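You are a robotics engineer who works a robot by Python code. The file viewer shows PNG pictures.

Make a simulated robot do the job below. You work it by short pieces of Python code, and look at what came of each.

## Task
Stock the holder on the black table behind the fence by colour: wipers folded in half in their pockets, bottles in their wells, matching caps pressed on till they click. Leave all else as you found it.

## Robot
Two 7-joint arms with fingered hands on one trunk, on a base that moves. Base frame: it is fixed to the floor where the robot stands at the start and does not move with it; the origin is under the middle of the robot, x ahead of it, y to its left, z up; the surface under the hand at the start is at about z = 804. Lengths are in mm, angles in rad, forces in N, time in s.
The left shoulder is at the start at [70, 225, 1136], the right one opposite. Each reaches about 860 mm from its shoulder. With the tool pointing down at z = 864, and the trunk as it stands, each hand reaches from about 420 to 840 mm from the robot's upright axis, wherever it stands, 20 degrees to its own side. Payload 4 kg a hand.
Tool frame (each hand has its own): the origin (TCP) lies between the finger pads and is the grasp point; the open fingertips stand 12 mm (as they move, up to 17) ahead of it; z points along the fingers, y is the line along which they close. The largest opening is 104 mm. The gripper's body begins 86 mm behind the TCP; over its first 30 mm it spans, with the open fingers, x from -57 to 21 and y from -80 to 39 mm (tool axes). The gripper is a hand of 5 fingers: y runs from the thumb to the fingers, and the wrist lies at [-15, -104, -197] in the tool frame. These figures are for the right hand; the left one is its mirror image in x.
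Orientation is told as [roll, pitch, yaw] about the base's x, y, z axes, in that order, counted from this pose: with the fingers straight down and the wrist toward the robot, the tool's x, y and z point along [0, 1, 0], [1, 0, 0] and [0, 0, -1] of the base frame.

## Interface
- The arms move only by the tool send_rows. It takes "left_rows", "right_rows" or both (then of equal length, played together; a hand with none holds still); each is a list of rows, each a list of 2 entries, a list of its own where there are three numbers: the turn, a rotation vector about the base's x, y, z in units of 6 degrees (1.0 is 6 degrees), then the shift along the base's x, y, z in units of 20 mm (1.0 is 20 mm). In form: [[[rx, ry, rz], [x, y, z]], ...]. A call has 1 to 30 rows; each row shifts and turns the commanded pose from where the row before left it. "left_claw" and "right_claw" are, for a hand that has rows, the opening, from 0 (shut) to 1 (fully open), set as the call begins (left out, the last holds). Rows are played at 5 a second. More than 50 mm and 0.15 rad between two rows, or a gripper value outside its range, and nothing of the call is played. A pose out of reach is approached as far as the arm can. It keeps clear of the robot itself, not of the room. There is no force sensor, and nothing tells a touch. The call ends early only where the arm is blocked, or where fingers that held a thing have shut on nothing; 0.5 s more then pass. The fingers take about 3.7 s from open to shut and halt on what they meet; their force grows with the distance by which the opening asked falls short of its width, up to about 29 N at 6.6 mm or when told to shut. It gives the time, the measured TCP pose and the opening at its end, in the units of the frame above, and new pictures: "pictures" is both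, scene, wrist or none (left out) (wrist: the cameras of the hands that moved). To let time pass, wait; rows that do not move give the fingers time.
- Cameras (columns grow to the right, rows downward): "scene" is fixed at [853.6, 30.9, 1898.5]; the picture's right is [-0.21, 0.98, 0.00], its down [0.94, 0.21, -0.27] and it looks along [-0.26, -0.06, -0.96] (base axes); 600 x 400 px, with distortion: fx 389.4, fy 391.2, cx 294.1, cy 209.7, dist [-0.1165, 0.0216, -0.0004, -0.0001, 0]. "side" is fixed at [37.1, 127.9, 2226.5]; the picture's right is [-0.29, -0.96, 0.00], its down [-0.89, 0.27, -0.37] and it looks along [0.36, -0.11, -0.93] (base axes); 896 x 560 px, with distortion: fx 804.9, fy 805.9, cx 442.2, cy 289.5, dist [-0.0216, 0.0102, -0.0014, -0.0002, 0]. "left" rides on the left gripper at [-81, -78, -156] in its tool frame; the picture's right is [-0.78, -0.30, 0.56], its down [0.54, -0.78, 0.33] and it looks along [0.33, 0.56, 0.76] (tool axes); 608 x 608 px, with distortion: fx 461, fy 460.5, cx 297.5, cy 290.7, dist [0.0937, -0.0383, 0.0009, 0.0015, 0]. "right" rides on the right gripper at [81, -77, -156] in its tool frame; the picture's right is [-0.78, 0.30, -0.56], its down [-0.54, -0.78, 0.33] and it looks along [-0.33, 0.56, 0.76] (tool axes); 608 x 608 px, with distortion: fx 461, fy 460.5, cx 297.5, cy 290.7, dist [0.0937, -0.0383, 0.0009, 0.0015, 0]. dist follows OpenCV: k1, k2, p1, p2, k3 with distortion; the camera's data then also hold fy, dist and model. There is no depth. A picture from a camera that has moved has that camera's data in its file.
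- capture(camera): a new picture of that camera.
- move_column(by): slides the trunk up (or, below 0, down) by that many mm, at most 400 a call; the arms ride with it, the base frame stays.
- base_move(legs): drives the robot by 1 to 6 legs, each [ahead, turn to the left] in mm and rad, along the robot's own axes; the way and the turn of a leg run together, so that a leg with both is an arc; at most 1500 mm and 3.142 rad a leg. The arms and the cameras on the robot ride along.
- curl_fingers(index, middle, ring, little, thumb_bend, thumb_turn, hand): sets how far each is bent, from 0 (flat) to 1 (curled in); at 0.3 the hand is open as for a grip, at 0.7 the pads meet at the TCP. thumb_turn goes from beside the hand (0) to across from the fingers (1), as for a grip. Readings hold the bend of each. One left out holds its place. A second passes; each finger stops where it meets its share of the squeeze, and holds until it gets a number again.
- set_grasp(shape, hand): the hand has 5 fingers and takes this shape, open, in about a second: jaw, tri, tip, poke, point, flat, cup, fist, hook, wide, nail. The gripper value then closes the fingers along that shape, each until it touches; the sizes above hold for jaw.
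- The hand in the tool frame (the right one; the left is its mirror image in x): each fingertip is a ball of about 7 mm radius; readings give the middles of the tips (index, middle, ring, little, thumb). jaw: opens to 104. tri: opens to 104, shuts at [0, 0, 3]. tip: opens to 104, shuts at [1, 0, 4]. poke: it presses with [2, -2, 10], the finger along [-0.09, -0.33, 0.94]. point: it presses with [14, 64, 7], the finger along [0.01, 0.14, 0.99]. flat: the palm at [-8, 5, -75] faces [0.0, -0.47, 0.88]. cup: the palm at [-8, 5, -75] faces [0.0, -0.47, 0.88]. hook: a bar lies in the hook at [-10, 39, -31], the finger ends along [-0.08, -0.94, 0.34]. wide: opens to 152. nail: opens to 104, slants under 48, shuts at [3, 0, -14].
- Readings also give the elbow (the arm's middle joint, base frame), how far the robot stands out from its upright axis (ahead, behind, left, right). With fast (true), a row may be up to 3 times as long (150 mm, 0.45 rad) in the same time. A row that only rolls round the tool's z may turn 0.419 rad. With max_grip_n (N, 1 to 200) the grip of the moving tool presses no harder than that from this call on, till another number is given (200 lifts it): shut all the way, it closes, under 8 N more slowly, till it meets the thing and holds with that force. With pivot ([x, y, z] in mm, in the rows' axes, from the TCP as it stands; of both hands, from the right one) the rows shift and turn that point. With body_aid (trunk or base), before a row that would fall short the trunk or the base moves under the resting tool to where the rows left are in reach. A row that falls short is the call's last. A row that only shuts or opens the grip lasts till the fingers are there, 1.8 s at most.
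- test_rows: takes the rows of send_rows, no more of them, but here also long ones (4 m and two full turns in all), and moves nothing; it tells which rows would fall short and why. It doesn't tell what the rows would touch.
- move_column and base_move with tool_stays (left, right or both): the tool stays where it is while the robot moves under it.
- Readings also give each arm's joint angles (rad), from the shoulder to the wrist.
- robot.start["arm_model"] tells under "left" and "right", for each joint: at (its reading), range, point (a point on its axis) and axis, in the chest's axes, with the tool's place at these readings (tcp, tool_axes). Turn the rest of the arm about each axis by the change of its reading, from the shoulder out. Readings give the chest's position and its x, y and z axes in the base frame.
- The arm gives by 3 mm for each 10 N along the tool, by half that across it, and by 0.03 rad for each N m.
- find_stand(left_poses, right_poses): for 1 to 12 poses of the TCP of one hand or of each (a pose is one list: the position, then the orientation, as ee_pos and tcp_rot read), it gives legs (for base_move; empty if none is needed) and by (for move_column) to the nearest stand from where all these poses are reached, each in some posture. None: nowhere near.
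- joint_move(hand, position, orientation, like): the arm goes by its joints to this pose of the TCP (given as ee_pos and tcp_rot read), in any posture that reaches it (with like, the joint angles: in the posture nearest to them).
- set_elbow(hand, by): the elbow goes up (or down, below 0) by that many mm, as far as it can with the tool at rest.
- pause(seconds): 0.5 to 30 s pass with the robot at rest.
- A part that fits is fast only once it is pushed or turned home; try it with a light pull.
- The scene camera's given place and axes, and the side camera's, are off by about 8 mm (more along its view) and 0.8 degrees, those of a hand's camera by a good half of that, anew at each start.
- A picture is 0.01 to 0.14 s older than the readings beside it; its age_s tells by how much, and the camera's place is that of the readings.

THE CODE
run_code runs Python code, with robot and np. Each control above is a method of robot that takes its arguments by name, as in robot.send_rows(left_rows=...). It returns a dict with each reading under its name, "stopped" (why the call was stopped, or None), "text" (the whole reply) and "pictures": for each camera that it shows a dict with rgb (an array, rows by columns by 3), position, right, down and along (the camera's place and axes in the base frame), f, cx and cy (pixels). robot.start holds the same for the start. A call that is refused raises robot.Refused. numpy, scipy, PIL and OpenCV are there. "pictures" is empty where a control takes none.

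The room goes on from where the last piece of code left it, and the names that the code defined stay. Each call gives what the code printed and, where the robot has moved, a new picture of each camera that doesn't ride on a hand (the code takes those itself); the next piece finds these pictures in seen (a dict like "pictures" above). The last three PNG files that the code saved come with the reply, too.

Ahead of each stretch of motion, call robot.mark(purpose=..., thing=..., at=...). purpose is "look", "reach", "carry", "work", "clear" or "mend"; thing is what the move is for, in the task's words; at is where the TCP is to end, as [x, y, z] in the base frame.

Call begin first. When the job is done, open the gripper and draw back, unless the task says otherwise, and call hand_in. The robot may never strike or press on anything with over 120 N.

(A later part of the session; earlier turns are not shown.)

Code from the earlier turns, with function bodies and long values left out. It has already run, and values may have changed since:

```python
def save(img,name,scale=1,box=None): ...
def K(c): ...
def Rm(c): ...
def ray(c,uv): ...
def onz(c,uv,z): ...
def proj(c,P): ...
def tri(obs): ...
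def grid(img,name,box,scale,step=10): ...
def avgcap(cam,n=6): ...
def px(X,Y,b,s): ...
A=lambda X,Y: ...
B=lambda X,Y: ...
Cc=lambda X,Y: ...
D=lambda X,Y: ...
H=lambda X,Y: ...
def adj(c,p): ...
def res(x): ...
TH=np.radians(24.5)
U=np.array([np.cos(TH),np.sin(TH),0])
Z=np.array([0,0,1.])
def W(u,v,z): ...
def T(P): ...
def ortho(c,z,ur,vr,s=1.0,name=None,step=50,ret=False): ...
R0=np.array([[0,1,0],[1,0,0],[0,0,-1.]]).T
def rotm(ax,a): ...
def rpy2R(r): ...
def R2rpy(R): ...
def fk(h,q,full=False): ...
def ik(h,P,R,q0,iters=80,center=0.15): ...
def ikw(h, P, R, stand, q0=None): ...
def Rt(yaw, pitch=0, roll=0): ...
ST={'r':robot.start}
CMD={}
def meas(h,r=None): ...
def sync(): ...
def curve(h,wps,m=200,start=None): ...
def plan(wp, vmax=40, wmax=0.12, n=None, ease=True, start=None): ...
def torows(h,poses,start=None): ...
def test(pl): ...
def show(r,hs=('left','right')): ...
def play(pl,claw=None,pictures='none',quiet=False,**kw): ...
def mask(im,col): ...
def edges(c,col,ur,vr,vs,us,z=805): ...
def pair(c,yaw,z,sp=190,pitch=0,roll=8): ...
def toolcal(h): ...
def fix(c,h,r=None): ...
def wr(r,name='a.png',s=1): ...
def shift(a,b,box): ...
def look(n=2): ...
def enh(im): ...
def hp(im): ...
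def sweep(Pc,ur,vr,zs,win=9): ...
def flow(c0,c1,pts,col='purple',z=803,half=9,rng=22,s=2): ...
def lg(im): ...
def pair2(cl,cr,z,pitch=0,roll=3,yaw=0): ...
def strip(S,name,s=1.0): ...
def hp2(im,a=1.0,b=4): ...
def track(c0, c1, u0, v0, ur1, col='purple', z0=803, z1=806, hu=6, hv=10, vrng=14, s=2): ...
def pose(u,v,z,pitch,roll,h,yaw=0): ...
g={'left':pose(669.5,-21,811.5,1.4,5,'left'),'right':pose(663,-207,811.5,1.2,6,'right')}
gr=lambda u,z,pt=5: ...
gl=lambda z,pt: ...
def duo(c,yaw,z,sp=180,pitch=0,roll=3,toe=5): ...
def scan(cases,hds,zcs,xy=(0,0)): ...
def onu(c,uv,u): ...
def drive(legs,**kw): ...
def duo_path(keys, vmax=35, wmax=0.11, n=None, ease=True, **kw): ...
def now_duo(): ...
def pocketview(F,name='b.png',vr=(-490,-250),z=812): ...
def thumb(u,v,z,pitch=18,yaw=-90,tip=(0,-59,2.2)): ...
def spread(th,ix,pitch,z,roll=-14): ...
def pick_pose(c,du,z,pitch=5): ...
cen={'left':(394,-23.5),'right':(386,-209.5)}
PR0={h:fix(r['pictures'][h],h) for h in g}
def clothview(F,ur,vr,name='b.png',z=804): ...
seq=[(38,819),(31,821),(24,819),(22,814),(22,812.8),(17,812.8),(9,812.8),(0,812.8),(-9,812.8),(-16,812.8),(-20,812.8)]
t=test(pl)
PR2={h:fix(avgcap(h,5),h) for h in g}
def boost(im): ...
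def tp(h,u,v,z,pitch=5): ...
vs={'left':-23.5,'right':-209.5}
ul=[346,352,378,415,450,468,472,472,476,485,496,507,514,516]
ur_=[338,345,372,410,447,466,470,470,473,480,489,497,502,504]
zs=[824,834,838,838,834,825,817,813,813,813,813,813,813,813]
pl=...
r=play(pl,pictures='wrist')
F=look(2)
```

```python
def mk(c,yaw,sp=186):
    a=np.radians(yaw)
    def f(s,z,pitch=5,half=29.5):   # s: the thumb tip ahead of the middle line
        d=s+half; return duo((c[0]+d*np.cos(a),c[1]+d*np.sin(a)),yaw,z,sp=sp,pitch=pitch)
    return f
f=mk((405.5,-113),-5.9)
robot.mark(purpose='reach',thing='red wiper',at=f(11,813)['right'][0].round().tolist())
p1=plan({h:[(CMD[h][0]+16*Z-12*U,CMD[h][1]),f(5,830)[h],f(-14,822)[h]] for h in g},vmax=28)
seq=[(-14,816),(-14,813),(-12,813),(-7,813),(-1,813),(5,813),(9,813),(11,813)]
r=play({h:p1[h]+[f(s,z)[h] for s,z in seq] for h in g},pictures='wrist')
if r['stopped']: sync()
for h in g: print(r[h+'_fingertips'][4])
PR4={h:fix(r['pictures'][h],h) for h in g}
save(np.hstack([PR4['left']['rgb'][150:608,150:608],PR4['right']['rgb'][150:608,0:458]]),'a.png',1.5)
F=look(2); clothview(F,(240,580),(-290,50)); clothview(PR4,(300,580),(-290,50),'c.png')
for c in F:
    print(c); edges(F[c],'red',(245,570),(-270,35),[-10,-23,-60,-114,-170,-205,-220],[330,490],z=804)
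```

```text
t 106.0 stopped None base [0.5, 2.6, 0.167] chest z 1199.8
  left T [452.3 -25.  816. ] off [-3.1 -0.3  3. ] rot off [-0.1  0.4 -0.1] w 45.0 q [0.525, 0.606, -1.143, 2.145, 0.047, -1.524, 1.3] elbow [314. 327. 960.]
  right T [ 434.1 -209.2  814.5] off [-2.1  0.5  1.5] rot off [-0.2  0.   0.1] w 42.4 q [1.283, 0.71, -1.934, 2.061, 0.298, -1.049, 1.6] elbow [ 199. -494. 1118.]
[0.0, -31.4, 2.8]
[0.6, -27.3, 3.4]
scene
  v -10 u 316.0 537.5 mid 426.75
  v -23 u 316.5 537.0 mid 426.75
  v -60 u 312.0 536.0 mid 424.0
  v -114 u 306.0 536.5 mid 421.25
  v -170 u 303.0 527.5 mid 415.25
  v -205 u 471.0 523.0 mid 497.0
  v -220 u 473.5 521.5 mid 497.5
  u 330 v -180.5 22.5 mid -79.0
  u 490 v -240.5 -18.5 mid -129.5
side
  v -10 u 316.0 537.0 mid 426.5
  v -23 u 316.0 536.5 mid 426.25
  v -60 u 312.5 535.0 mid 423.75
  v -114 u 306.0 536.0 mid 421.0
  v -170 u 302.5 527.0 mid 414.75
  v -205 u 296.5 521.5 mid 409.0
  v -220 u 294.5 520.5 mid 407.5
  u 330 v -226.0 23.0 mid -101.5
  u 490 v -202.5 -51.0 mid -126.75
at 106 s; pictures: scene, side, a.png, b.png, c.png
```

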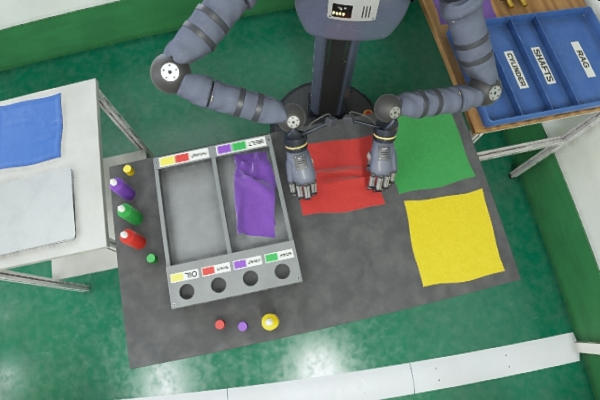

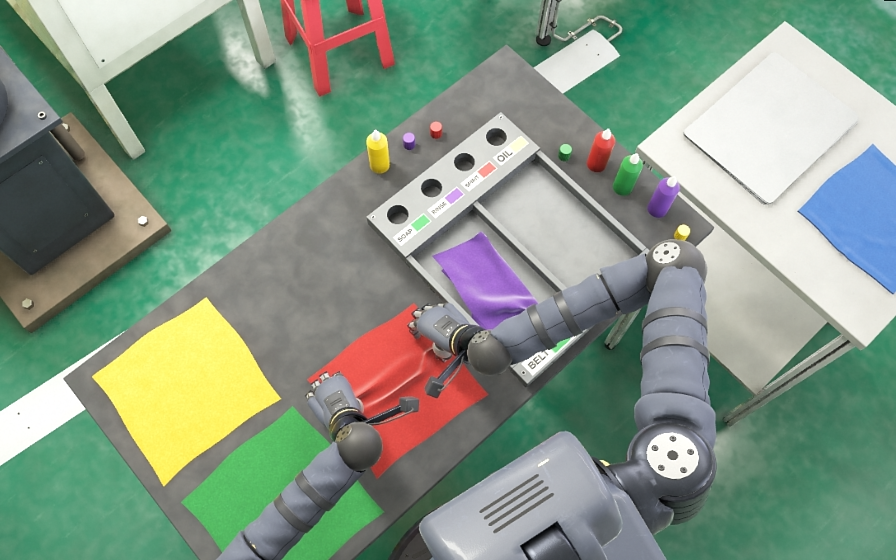

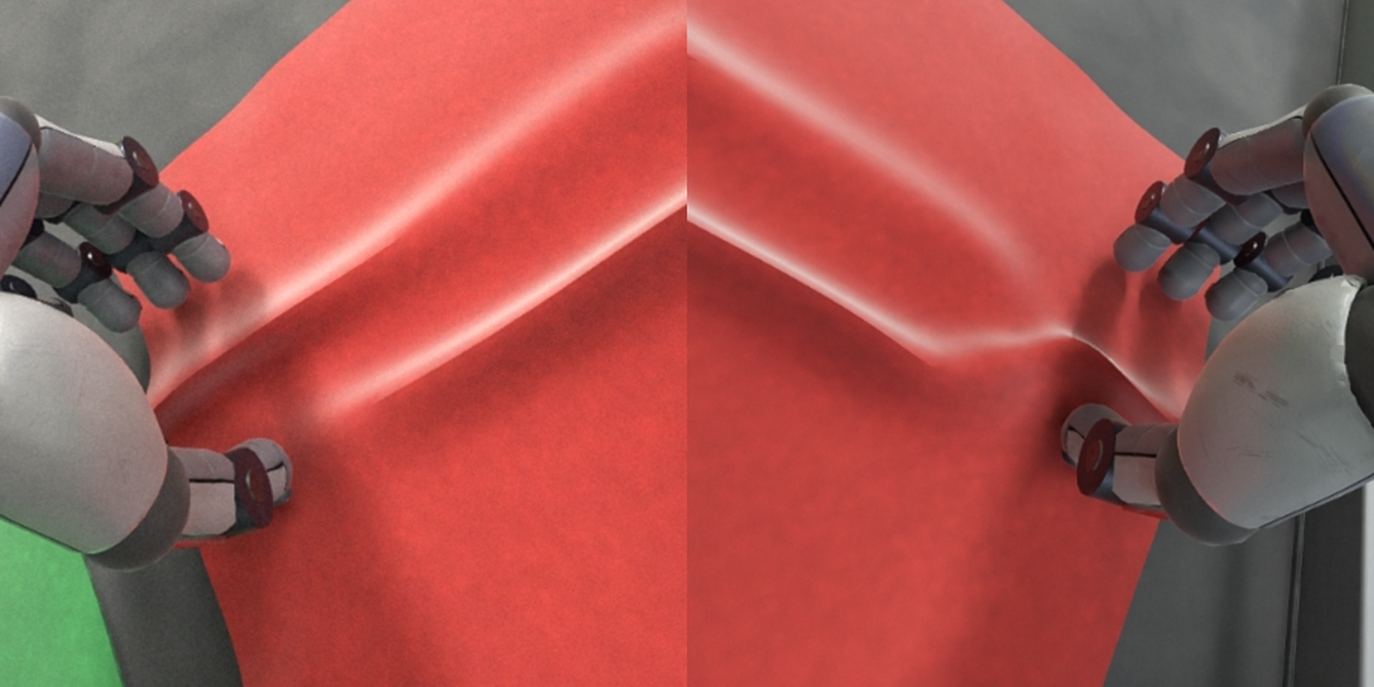

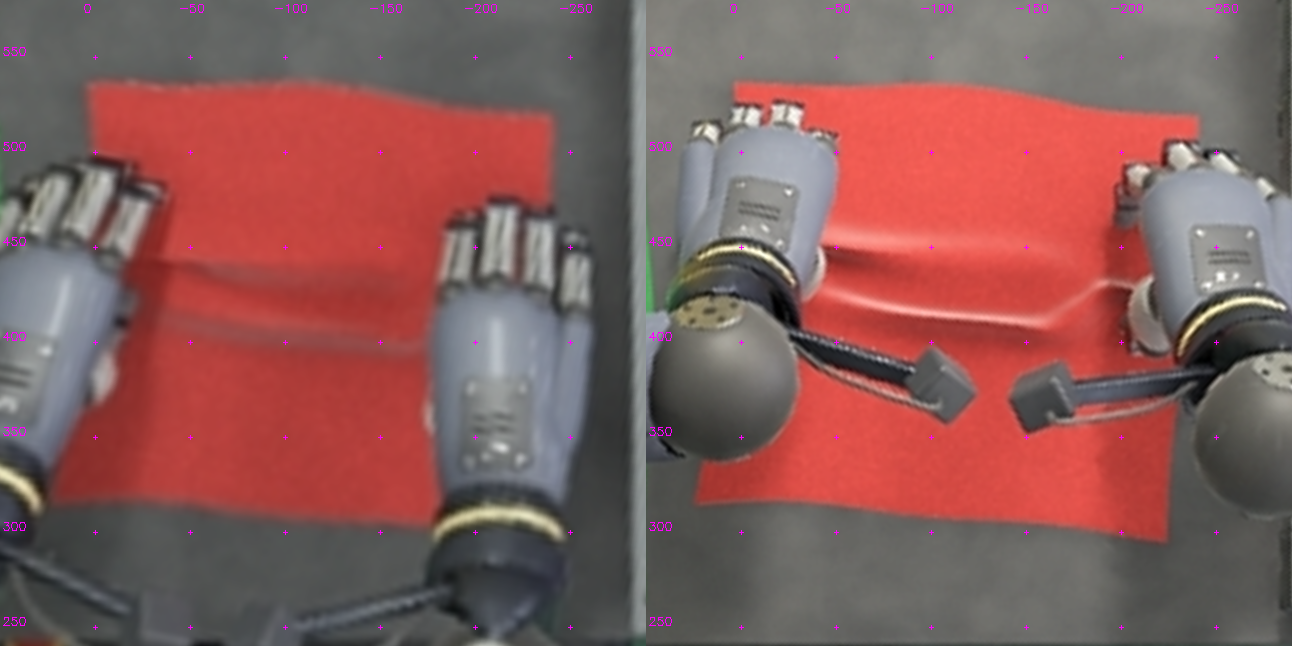

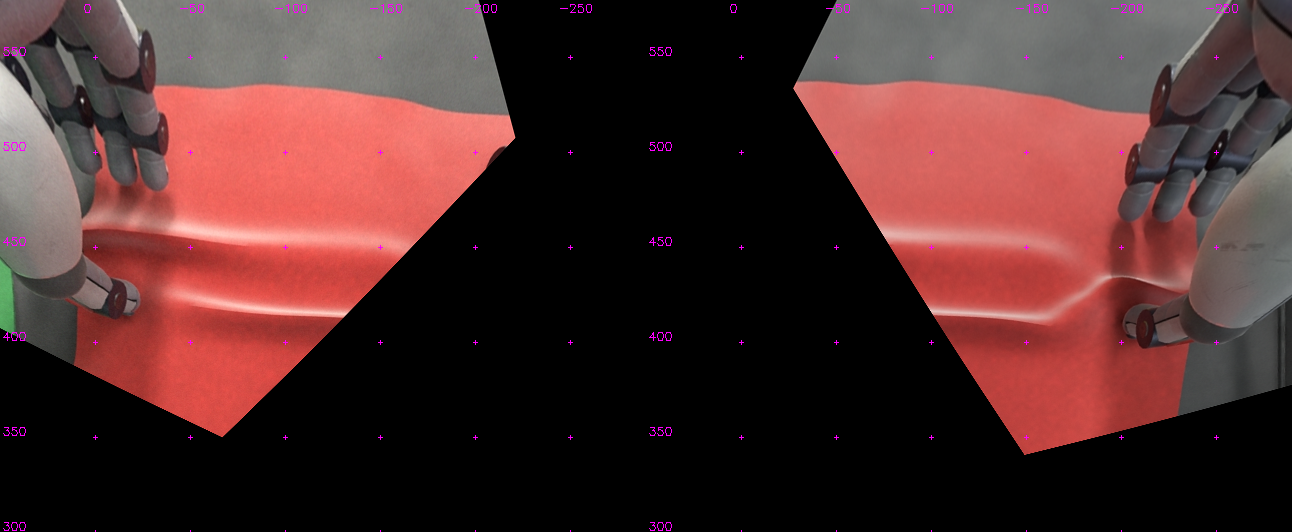

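```python
ZC={'left':810.4,'right':809.0}
def tpose(h,u,v,press,pitch,yaw=0,y=-30):
    s=1 if h=='left' else -1
    R=rotm(Z,TH+np.radians(yaw))@rotm([0,1,0],-np.radians(pitch))@rotm(Z,-s*np.radians(5))@rotm([1,0,0],-s*np.radians(3))@R0
    return (W(u,v,ZC[h]-press)-R@np.array([0,y,3.]),R)
th0={h:T(CMD[h][0]+CMD[h][1]@np.array([0,-30,3.])) for h in g}; print(th0)
robot.mark(purpose='mend',thing='red wiper',at=tpose('right',381,-209,2.5,3,-5.9)[0].round().tolist())
dirn=np.array([np.cos(np.radians(-5.9)),np.sin(np.radians(-5.9))])
def st(h,d,press,pitch): p=th0[h][:2]+d*dirn; return tpose(h,p[0],p[1],press,pitch,-5.9)
seq=[(-2,2.3,7),(-7,2.3,9.5),(-14,2.3,11),(-21,2.3,11),(-26,2.3,11),(-29,2.3,11)]
r=play({h:[st(h,*a) for a in seq] for h in g},max_grip_n=20)
def curl(h,**kw):
    r=robot.curl_fingers(hand=h,**kw); ST['r']=r; print(h,r[h+'_bend'],r[h+'_fingertips'],'off',T(meas(h)[0]-CMD[h][0]).round(1)); return r
for h in g: curl(h,index=0.7,middle=0.7,ring=0.7,little=0.7)
PR5={h:fix(robot.capture(camera=h)['pictures'][h],h) for h in g}
save(np.hstack([PR5['left']['rgb'][150:608,150:608],PR5['right']['rgb'][150:608,0:458]]),'a.png',1.5)
F=look(2); clothview(F,(240,580),(-290,50))
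for c in F:
    print(c); edges(F[c],'red',(245,570),(-270,35),[-10,-23,-60,-114,-170,-205,-220],[330,490],z=804)
for h in g:
    p,R=meas(h); print(h,[T(p+R@np.array(t)).round(1) for t in np.array(ST['r'][h+'_fingertips'])[[0,1,4]]])
```

```text
{'left': array([426.22961894, -19.17558315, 807.40959634]), 'right': array([ 406.60482515, -209.08078716,  807.40959634])}
t 108.1 stopped None base [0.6, 2.6, 0.167] chest z 1200.1
  left T [427.1 -21.9 818.7] off [ 1.3 -0.3  2. ] rot off [-0.1 -0.2 -0. ] w 45.0 q [0.447, 0.613, -1.218, 2.231, -0.185, -1.557, 1.356] elbow [294. 335. 950.]
  right T [ 409.4 -206.9  818.1] off [ 2.7 -0.3  2.8] rot off [ 0.3 -0.2 -0.2] w 44.0 q [1.204, 0.761, -1.955, 2.176, 0.049, -1.145, 1.7] elbow [ 179. -502. 1103.]
left [0.66, 0.69, 0.7, 0.7, 0.55, 1.0] [[-6.2, 11.9, 4.7], [10.8, 8.0, 3.6], [27.6, 7.8, 0.2], [41.9, 10.4, -12.0], [0.2, -28.7, 2.9]] off [ 1.5 -0.2  2.6]
right [0.7, 0.7, 0.7, 0.7, 0.56, 1.0] [[6.1, 7.6, 4.1], [-11.3, 6.6, 3.8], [-27.4, 8.5, 0.5], [-41.5, 9.6, -12.7], [0.4, -30.1, 3.1]] off [ 2.8 -0.3  3.3]
scene
  v -10 u 318.0 535.5 mid 426.75
  v -23 u 318.0 535.0 mid 426.5
  v -60 u 313.5 535.0 mid 424.25
  v -114 u 306.0 536.5 mid 421.25
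  v -170 u 302.0 527.5 mid 414.75
  v -205 u 425.0 521.5 mid 473.25
  v -220 u 425.0 521.0 mid 473.0
  u 330 v -172.0 2.5 mid -84.75
  u 490 v -240.5 2.5 mid -119.0
side
  v -10 u 479.0 534.5 mid 506.75
  v -23 u 325.0 534.0 mid 429.5
  v -60 u 313.5 534.0 mid 423.75
  v -114 u 306.5 535.5 mid 421.0
  v -170 u 307.5 526.5 mid 417.0
  v -205 u 294.0 521.0 mid 407.5
  v -220 u 292.0 519.5 mid 405.75
  u 330 v -175.0 -22.5 mid -98.75
  u 490 v -239.5 2.5 mid -118.5
left [array([432.9, -29.4, 816.6]), array([437.7, -13.1, 816.7]), array([398.6, -16.3, 810. ])]
right [array([ 417.8, -200.8,  816.3]), array([ 416.6, -218.2,  815.7]), array([ 380.6, -206. ,  809.7])]
at 111 s; pictures: scene, side, a.png, b.png
```

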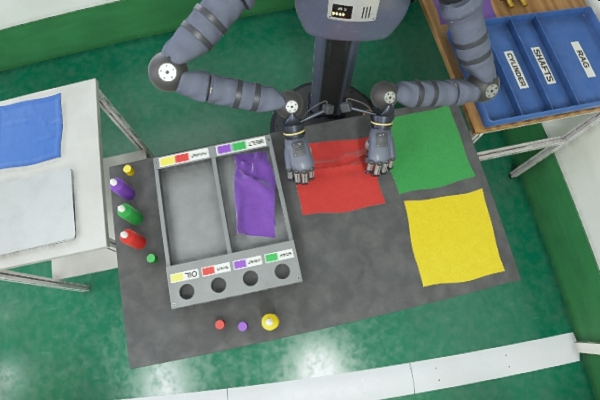

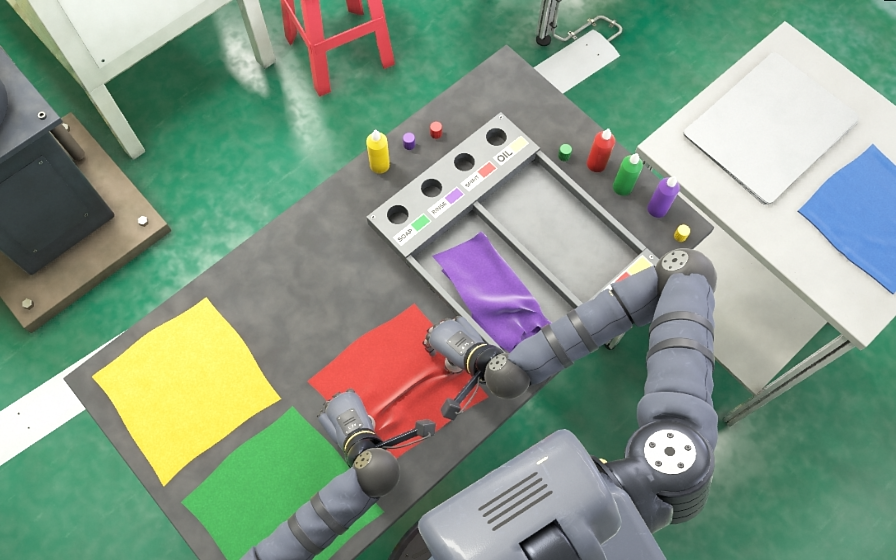

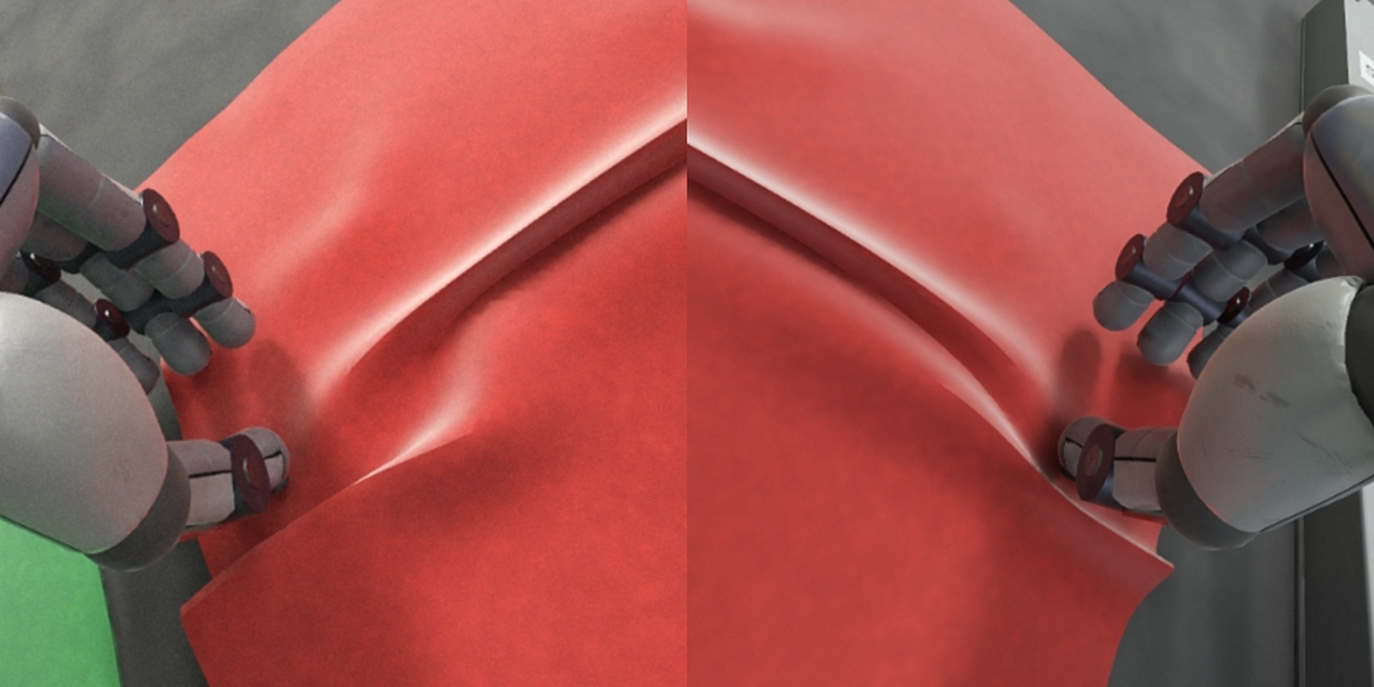

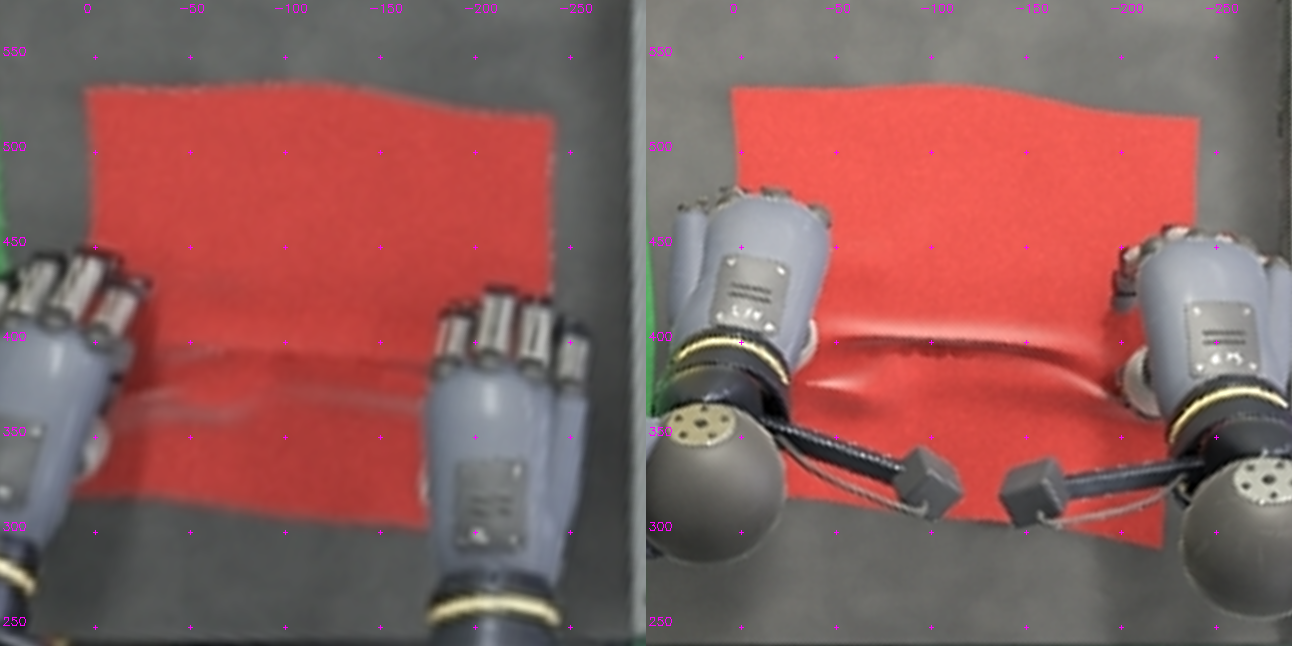

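```python
seq=[(-28,2.6,7),(-27.5,3.3,3.5),(-27.5,3.5,2.8)]
r=play({h:[st(h,*a) for a in seq] for h in g})
robot.mark(purpose='reach',thing='red wiper',at=CMD['right'][0].round().tolist())
for h in g: curl(h,thumb_bend=0.73)
PR6={h:fix(robot.capture(camera=h)['pictures'][h],h) for h in g}
save(np.hstack([PR6['left']['rgb'][220:520,180:480],PR6['right']['rgb'][220:520,130:430]]),'a.png',2.3)
F=look(2); clothview(F,(240,580),(-290,50))
for c in F:
    print(c); edges(F[c],'red',(245,570),(-270,35),[-10,-23,-60,-114,-170,-205,-220],[330,490],z=804)
for h in g:
    p,R=meas(h); print(h,[T(p+R@np.array(t)).round(1) for t in np.array(ST['r'][h+'_fingertips'])[[0,1,4]]])
```

```text
t 111.6 stopped None base [0.6, 2.6, 0.167] chest z 1199.7
  left T [429.7 -22.1 814.6] off [ 1.5 -0.2  3.2] rot off [ 0.1 -0.2  0.1] w 23.2 q [0.496, 0.606, -1.155, 2.197, 0.035, -1.573, 1.318] elbow [306. 330. 956.]
  right T [ 411.6 -207.3  813.7] off [ 2.6 -0.4  3.7] rot off [ 0.  -0.5 -0.1] w 23.1 q [1.272, 0.735, -1.941, 2.124, 0.302, -1.089, 1.609] elbow [ 191. -499. 1117.]
left [0.7, 0.71, 0.7, 0.7, 0.72, 1.0] [[-6.1, 6.4, 4.0], [11.8, 5.9, 3.1], [27.1, 6.9, -0.6], [41.5, 8.5, -12.4], [-3.0, -4.7, 2.4]] off [-0.4  0.4  1.4]
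right [0.7, 0.7, 0.7, 0.7, 0.73, 1.0] [[6.0, 8.0, 3.9], [-10.9, 6.3, 3.4], [-27.4, 8.5, 0.5], [-41.5, 9.6, -12.7], [4.4, -5.8, 2.7]] off [0.6 0.4 2. ]
scene
  v -10 u 318.5 534.5 mid 426.5
  v -23 u 318.0 534.5 mid 426.25
  v -60 u 313.5 534.5 mid 424.0
  v -114 u 305.5 536.5 mid 421.0
  v -170 u 301.0 528.5 mid 414.75
  v -205 u 428.5 523.5 mid 476.0
  v -220 u 434.5 522.0 mid 478.25
  u 330 v -174.0 14.5 mid -79.75
  u 490 v -242.0 2.5 mid -119.75
side
  v -10 u 319.0 534.0 mid 426.5
  v -23 u 318.5 533.5 mid 426.0
  v -60 u 313.5 534.0 mid 423.75
  v -114 u 306.0 536.0 mid 421.0
  v -170 u 301.5 527.5 mid 414.5
  v -205 u 296.0 522.5 mid 409.25
  v -220 u 294.0 521.0 mid 407.5
  u 330 v -224.0 -15.5 mid -119.75
  u 490 v -241.0 1.0 mid -120.0
left [array([433. , -28.8, 809.5]), array([435.9, -11.1, 809.5]), array([422.6, -23.6, 810.4])]
right [array([ 417.9, -200.4,  808.8]), array([ 416. , -217.3,  808.4]), array([ 404.1, -201.9,  809.2])]
at 114 s; pictures: scene, side, a.png, b.png
```

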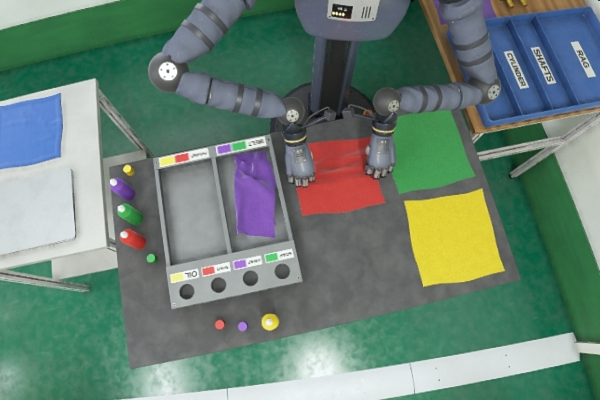

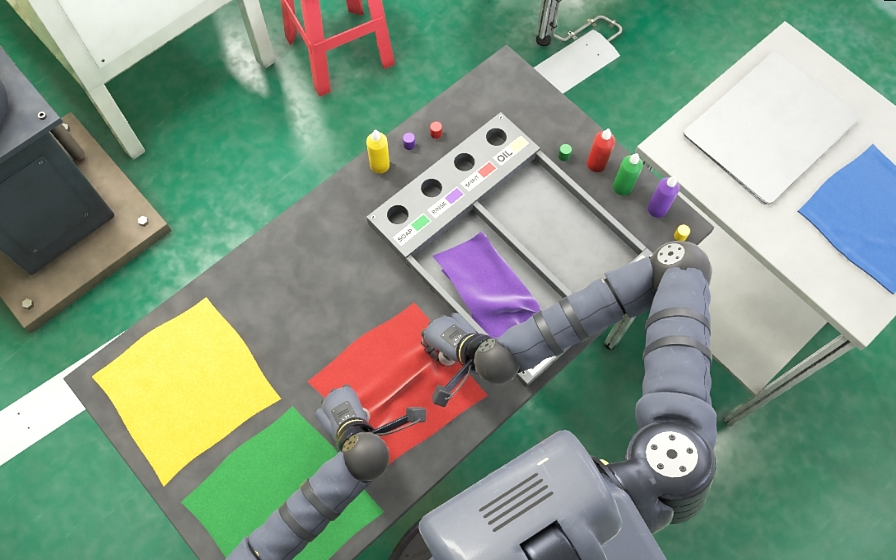

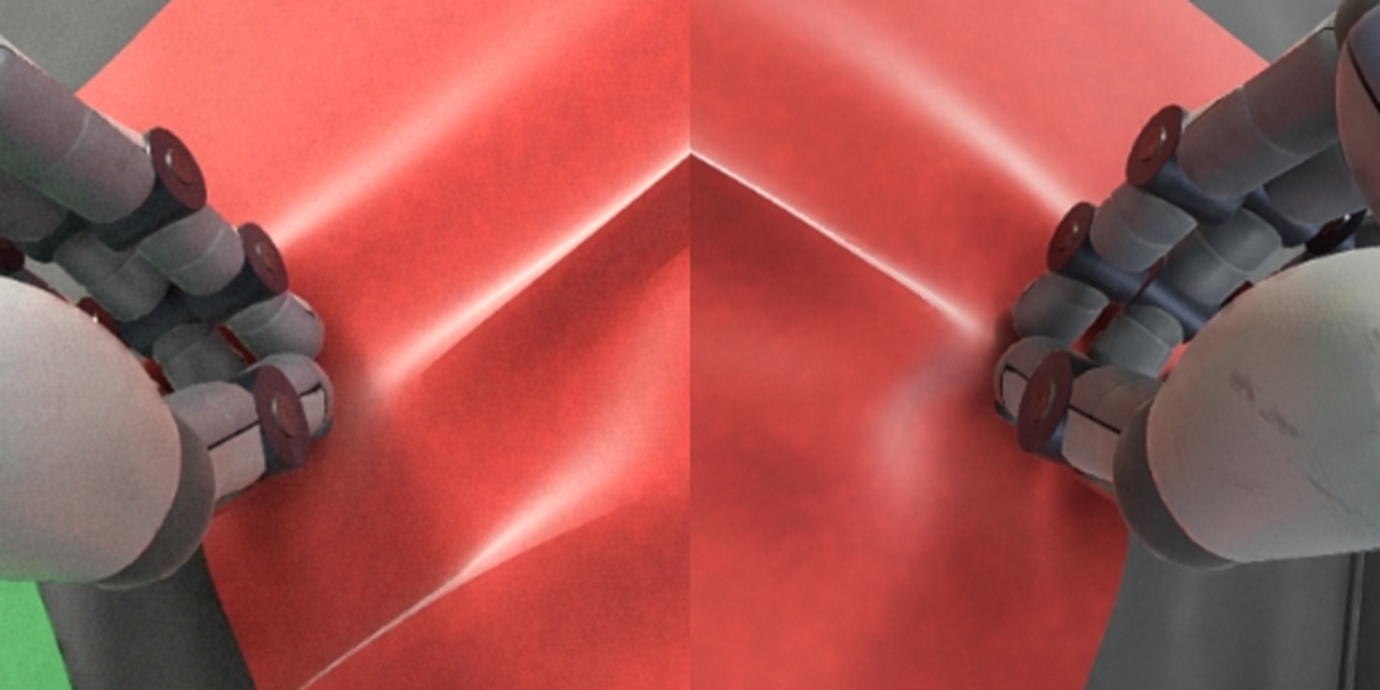

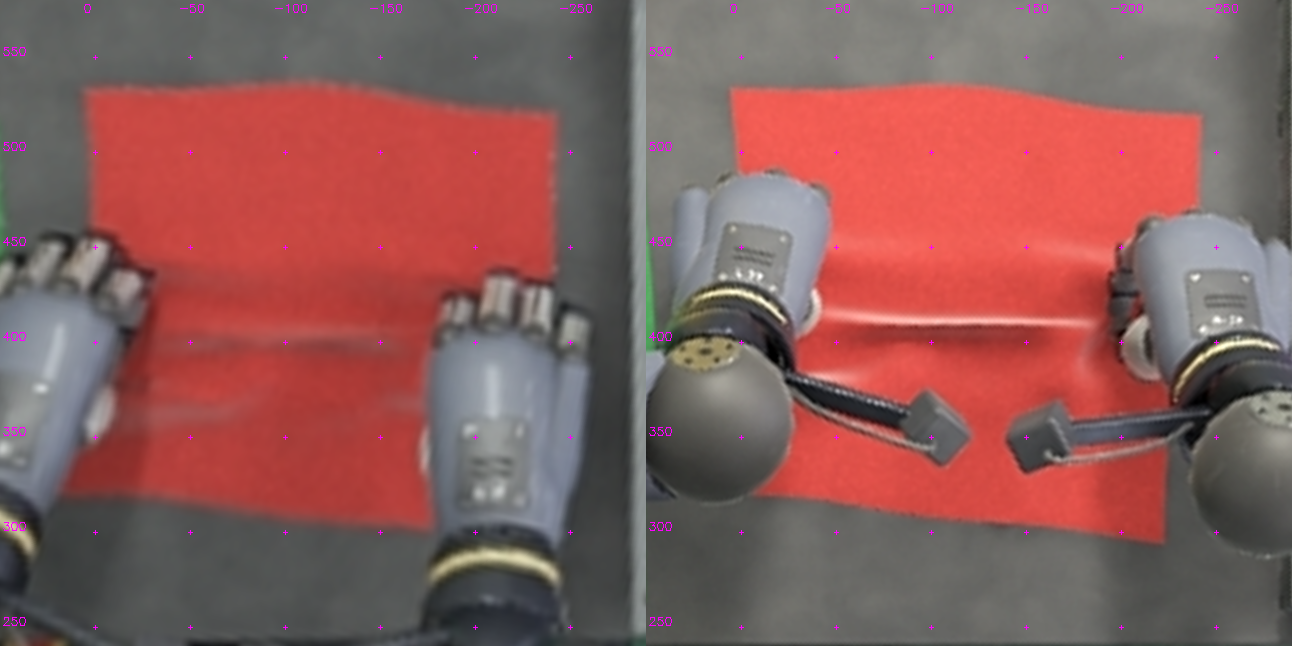

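```python
robot.mark(purpose='mend',thing='red wiper',at=tpose('right',524,-210,2.3,6,-4)[0].round().tolist())
ul=[400,412,445,482,503,508,508,512,521,531,539,542]; ur_=[381,395,430,468,491,496,496,499,506,515,521,524]
pr=[-9,-20,-24,-22,-12,-3,2.3,2.3,2.3,2.3,2.3,2.3]
pl={'left':[tpose('left',u,-19-(u-400)*0.04,p,6,-5) for u,p in zip(ul,pr)],'right':[tpose('right',u,-207-(u-381)*0.02,p,6,-5) for u,p in zip(ur_,pr)]}
r=play(pl,{'left':0.43,'right':0.43})
if r['stopped']: sync()
F=look(2); clothview(F,(260,600),(-290,50))
for c in F:
    print(c); edges(F[c],'red',(245,590),(-270,35),[-10,-23,-60,-114,-170,-205,-220],[330,420],z=804)
```

```text
t 117.0 stopped None base [0.5, 2.6, 0.167] chest z 1199.3
  left T [569.4 -29.7 816.8] off [-1.6 -0.   2.6] rot off [ 0.1  0.3 -0.1] w 43.9 q [0.675, 0.562, -1.056, 1.819, 0.199, -1.314, 1.162] elbow [350. 307. 980.]
  right T [ 551.6 -209.1  816.1] off [-2.   0.9  3.3] rot off [-0.   0.3  0. ] w 44.3 q [1.344, 0.518, -1.888, 1.646, 0.518, -0.824, 1.422] elbow [ 249. -452. 1127.]
scene
  v -10 u 318.5 496.0 mid 407.25
  v -23 u 318.5 564.0 mid 441.25
  v -60 u 314.0 561.0 mid 437.5
  v -114 u 308.0 561.0 mid 434.5
  v -170 u 303.5 552.5 mid 428.0
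  u 330 v -168.5 27.0 mid -70.75
  u 420 v -179.0 13.5 mid -82.75
side
  v -10 u 318.5 469.5 mid 394.0
  v -23 u 318.5 550.0 mid 434.25
  v -60 u 314.5 560.5 mid 437.5
  v -114 u 308.0 560.0 mid 434.0
  v -170 u 303.0 551.0 mid 427.0
  v -205 u 296.5 543.0 mid 419.75
  v -220 u 296.0 496.5 mid 396.25
  u 330 v -223.0 27.0 mid -98.0
  u 420 v -237.0 15.0 mid -111.0
at 117 s; pictures: scene, side, b.png
```

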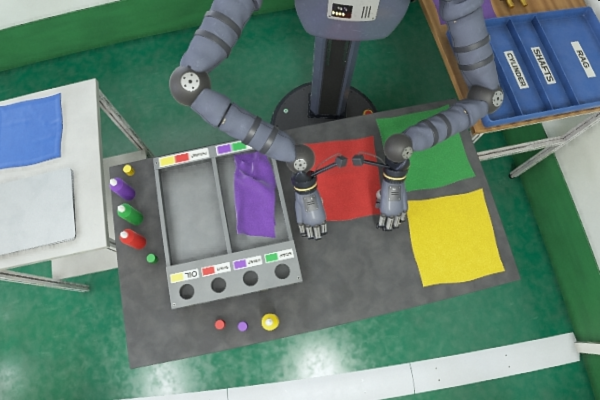

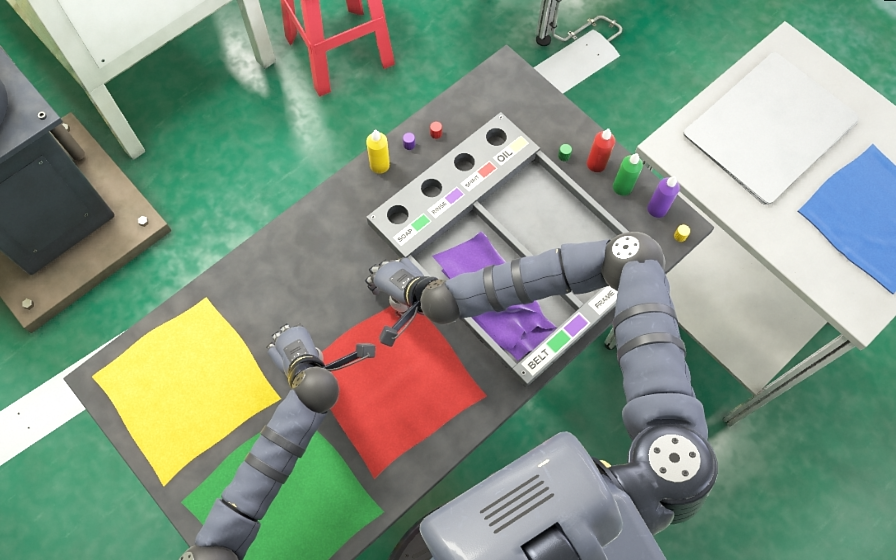

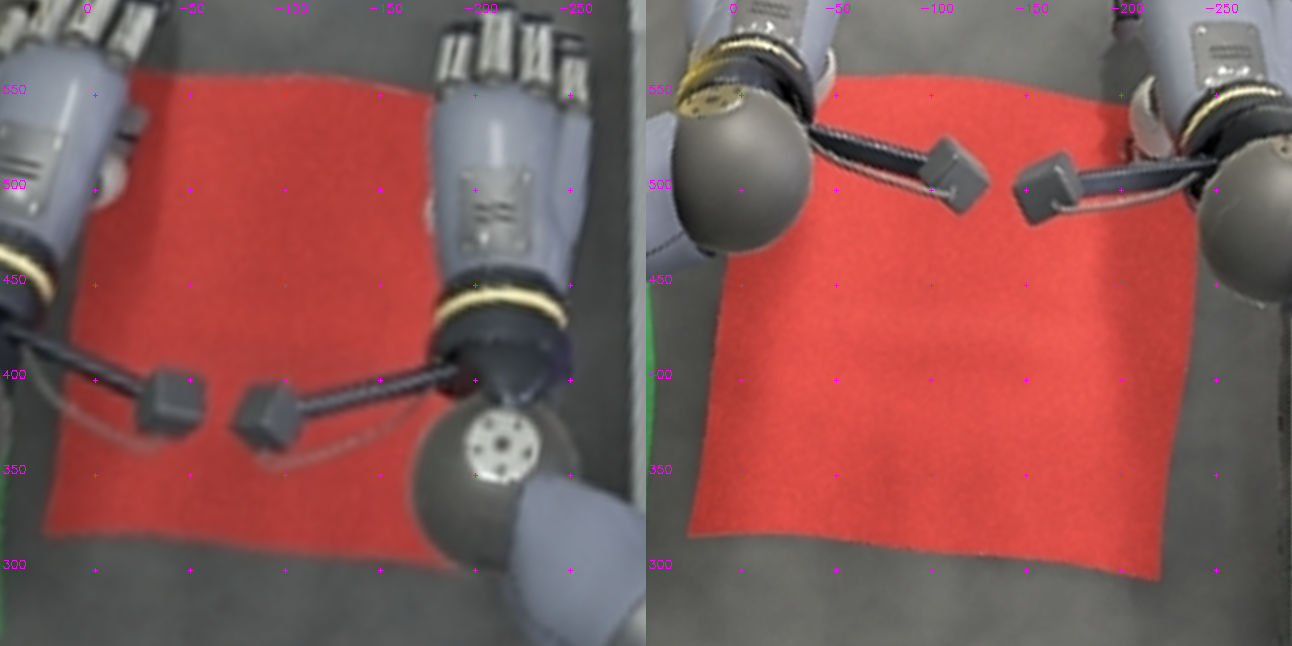

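```python
def mk2(c,yaw,sp=186):
    a=np.radians(yaw); d=np.array([np.cos(a),np.sin(a)]); l=np.array([-np.sin(a),np.cos(a)])
    def f(s,press,pitch=5,y=-30):
        return {h:tpose(h,*(np.array(c)+s*d+sg*l*(sp/2+abs(y)*np.sin(np.radians(5)))),press,pitch,yaw,y) for h,sg in (('left',1),('right',-1))}
    return f
f=mk2((430.6,-112.5),-6.6)
robot.mark(purpose='reach',thing='red wiper',at=f(-4,2.3)['right'][0].round().tolist())
p1=plan({h:[(CMD[h][0]+16*Z-12*U,CMD[h][1]),f(-12,-16)[h],f(-33,-8)[h]] for h in g},vmax=30)
seq=[(-33,-1),(-33,2.3),(-31,2.3),(-25,2.3),(-18,2.3),(-11,2.3),(-6,2.3),(-4,2.3)]
r=play({h:p1[h]+[f(*a)[h] for a in seq] for h in g},pictures='wrist')
if r['stopped']: sync()
def tips():
    for h in g:
        p,R=meas(h); print(h,'index,middle,thumb',[T(p+R@np.array(t)).round(1) for t in np.array(ST['r'][h+'_fingertips'])[[0,1,4]]])
tips()
def ridgeview(col,ur,vr,vs):
    global PRx,F
    PRx={h:fix(robot.capture(camera=h)['pictures'][h],h) for h in g}
    save(np.hstack([PRx['left']['rgb'][150:608,150:608],PRx['right']['rgb'][150:608,0:458]]),'a.png',1.5)
    F=look(2); clothview(F,ur,vr); clothview(PRx,(ur[0]+50,ur[1]),vr,'c.png')
    for c in F:
        print(c); edges(F[c],col,ur,vr,vs,[],z=804)
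ridgeview('red',(270,600),(-290,50),[-10,-23,-60,-114,-170,-205,-220])
```

```text
t 120.4 stopped None base [0.5, 2.6, 0.167] chest z 1199.1
  left T [465.4 -22.3 815.4] off [-1.3  0.6  1.7] rot off [0.1 0.1 0.1] w 44.7 q [0.534, 0.616, -1.124, 2.122, 0.066, -1.489, 1.276] elbow [317. 330. 963.]
  right T [ 443.4 -207.   815.2] off [-1.9  1.   2.9] rot off [-0.3  0.3  0. ] w 43.8 q [1.285, 0.689, -1.915, 2.033, 0.328, -1.052, 1.588] elbow [ 204. -490. 1117.]
left index,middle,thumb [array([494. , -34.2, 815. ]), array([497.2, -17.9, 814.9]), array([437.9, -17. , 810.3])]
right index,middle,thumb [array([ 472.3, -202. ,  814.1]), array([ 472.5, -218.8,  814.1]), array([ 414.2, -206.2,  809.1])]
scene
  v -10 u 345.0 566.5 mid 455.75
  v -23 u 345.5 564.5 mid 455.0
  v -60 u 341.5 562.0 mid 451.75
  v -114 u 335.0 562.0 mid 448.5
  v -170 u 330.5 552.5 mid 441.5
  v -205 u 482.5 548.0 mid 515.25
  v -220 u 482.0 547.0 mid 514.5
side
  v -10 u 346.0 566.0 mid 456.0
  v -23 u 345.5 564.0 mid 454.75
  v -60 u 342.0 561.5 mid 451.75
  v -114 u 335.0 561.0 mid 448.0
  v -170 u 331.0 551.5 mid 441.25
  v -205 u 323.5 546.5 mid 435.0
  v -220 u 322.0 546.0 mid 434.0
at 121 s; pictures: scene, side, a.png, b.png, c.png
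```

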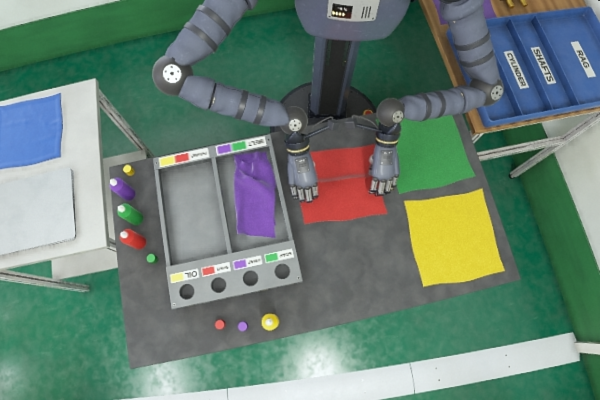

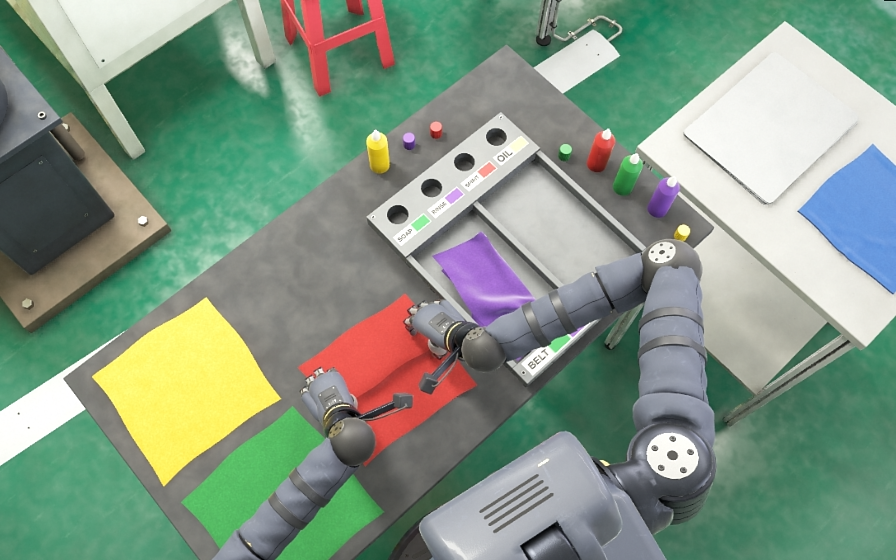

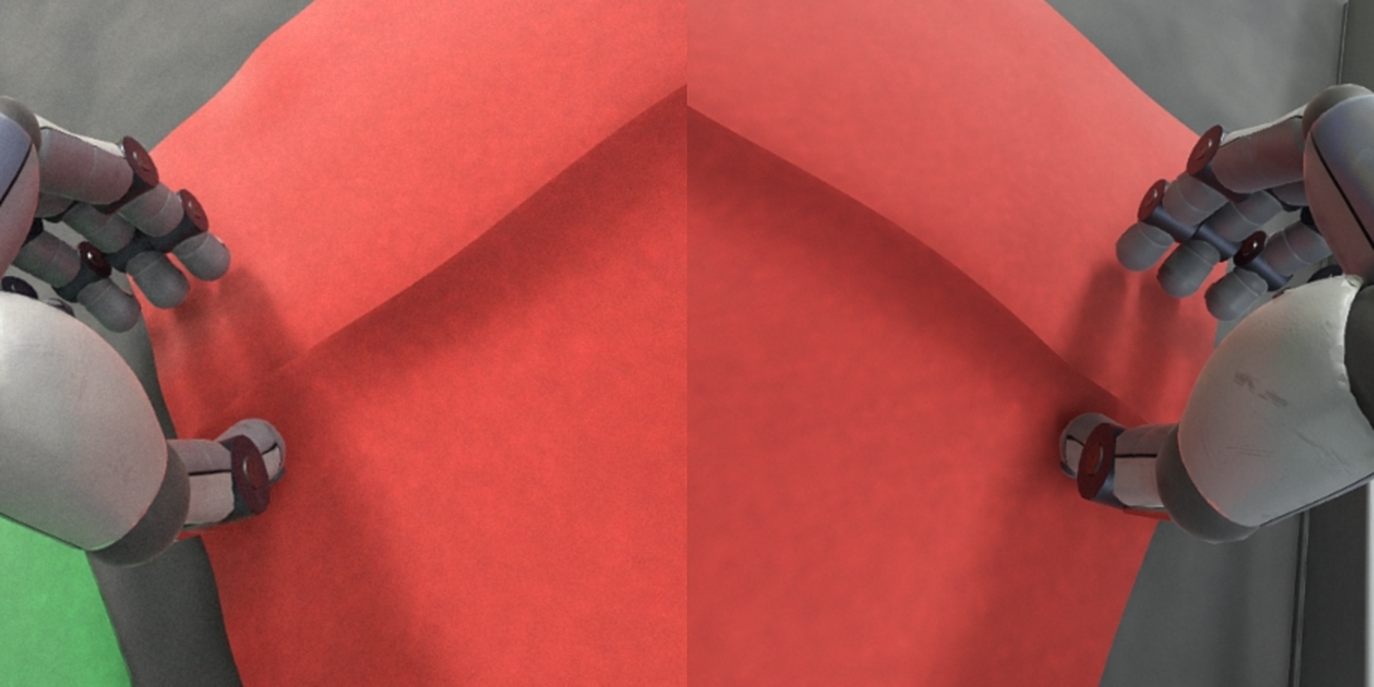

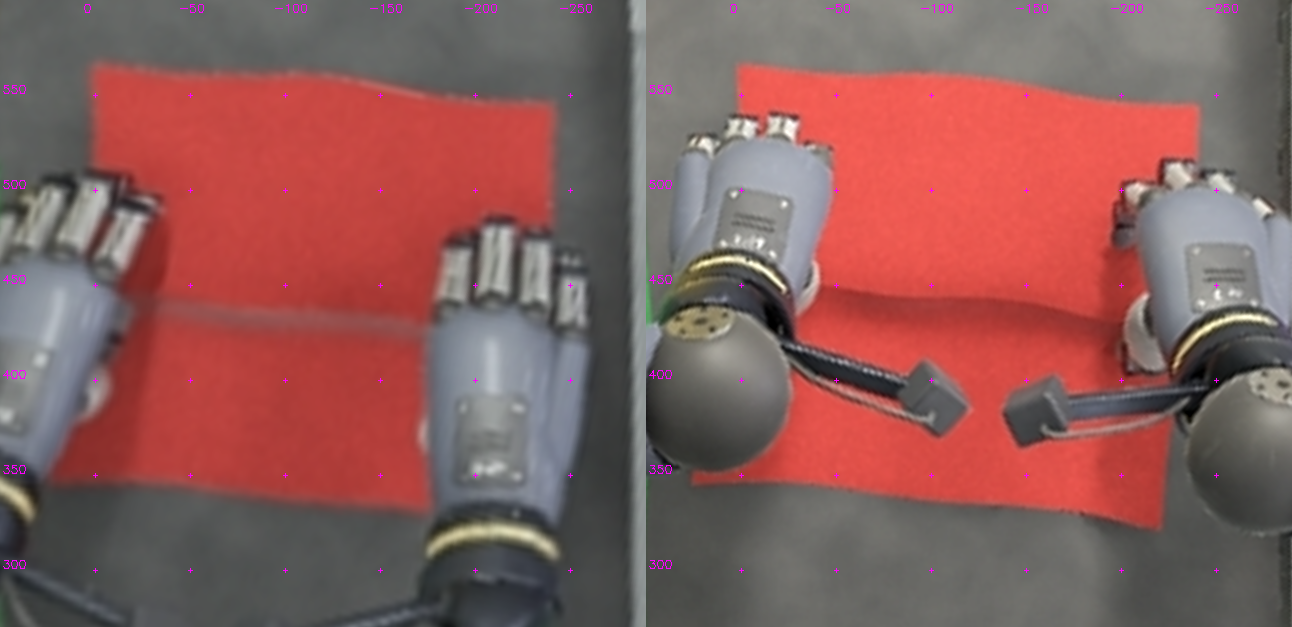

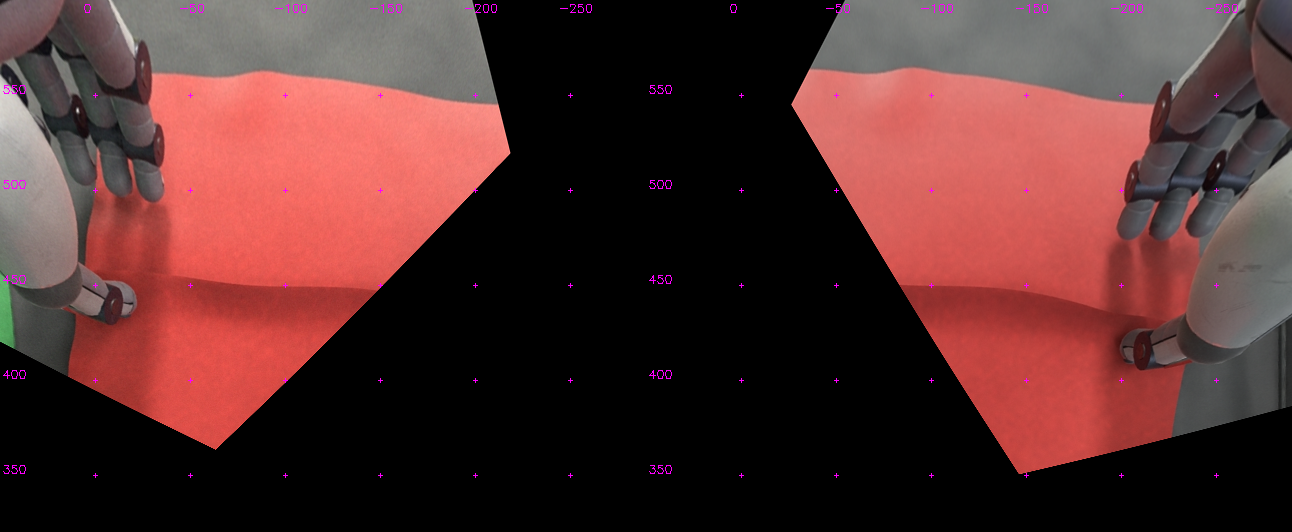

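```python
ZF={'left':810.2,'right':809.3}
def fpose(h,u,v,press,pitch,yaw=0,y=29.5):
    s=1 if h=='left' else -1
    R=rotm(Z,TH+np.radians(yaw))@rotm([0,1,0],-np.radians(pitch))@rotm(Z,-s*np.radians(5))@rotm([1,0,0],-s*np.radians(3))@R0
    p=W(u,v,ZF[h]-press)-R@np.array([0,y,4.6]); return (p,R)
yw=-6.6; dirn=np.array([np.cos(np.radians(yw)),np.sin(np.radians(yw))])
f0={h:T(CMD[h][0]+CMD[h][1]@np.array([0,29.5,4.6]))[:2] for h in g}; print(f0)
land={'left':564.5-87,'right':546.5-87}
def fs(h,d,press,pitch):
    p=f0[h]+dirn*((land[h]-f0[h][0])/dirn[0]+d); return fpose(h,p[0],p[1],press,pitch,yw)
robot.mark(purpose='reach',thing='red wiper',at=fs('right',-24,2,-3)[0].round().tolist())
seq=[(16,-7,3),(9,-8,0),(2,-6,-3),(0,-1,-3),(0,2,-3),(-3,2,-3),(-9,2,-3),(-16,2,-3),(-21,2,-3),(-24,2,-3)]
r=play({h:[fs(h,*a) for a in seq] for h in g})
if r['stopped']: sync()
tips()
ridgeview('red',(270,600),(-290,50),[-10,-23,-60,-114,-170,-205,-220])
```

```text
{'left': array([495.79838018, -29.09548808]), 'right': array([ 475.03027458, -208.58898006])}
t 123.2 stopped None base [0.6, 2.6, 0.167] chest z 1200.2
  left T [426.  -17.8 815.3] off [0.9 0.3 1. ] rot off [-0.1 -0.2 -0.2] w 44.3 q [0.518, 0.621, -1.112, 2.19, 0.19, -1.574, 1.281] elbow [313. 332. 962.]
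  right T [ 407.6 -203.5  814.3] off [1.2 0.  0.9] rot off [ 0.3 -0.3  0.1] w 44.1 q [1.328, 0.707, -1.95, 2.098, 0.475, -1.068, 1.569] elbow [ 202. -494. 1130.]
left index,middle,thumb [array([454.3, -29.8, 810.9]), array([456.6, -13.5, 809. ]), array([396.8, -11.9, 813.6])]
right index,middle,thumb [array([ 436.2, -198.4,  809.8]), array([ 435.2, -215. ,  808.2]), array([ 375.9, -202.3,  812.2])]
scene
  v -10 u 344.5 544.5 mid 444.5
  v -23 u 345.5 544.0 mid 444.75
  v -60 u 343.5 544.5 mid 444.0
  v -114 u 337.0 545.5 mid 441.25
  v -170 u 350.0 536.5 mid 443.25
  v -205 u 452.0 530.0 mid 491.0
  v -220 u 447.5 529.0 mid 488.25
side
  v -10 u 346.0 543.5 mid 444.75
  v -23 u 346.0 543.0 mid 444.5
  v -60 u 343.0 544.0 mid 443.5
  v -114 u 337.0 545.0 mid 441.0
  v -170 u 334.0 535.0 mid 434.5
  v -205 u 328.0 529.0 mid 428.5
  v -220 u 325.5 527.5 mid 426.5
at 123 s; pictures: scene, side, a.png, b.png, c.png
```

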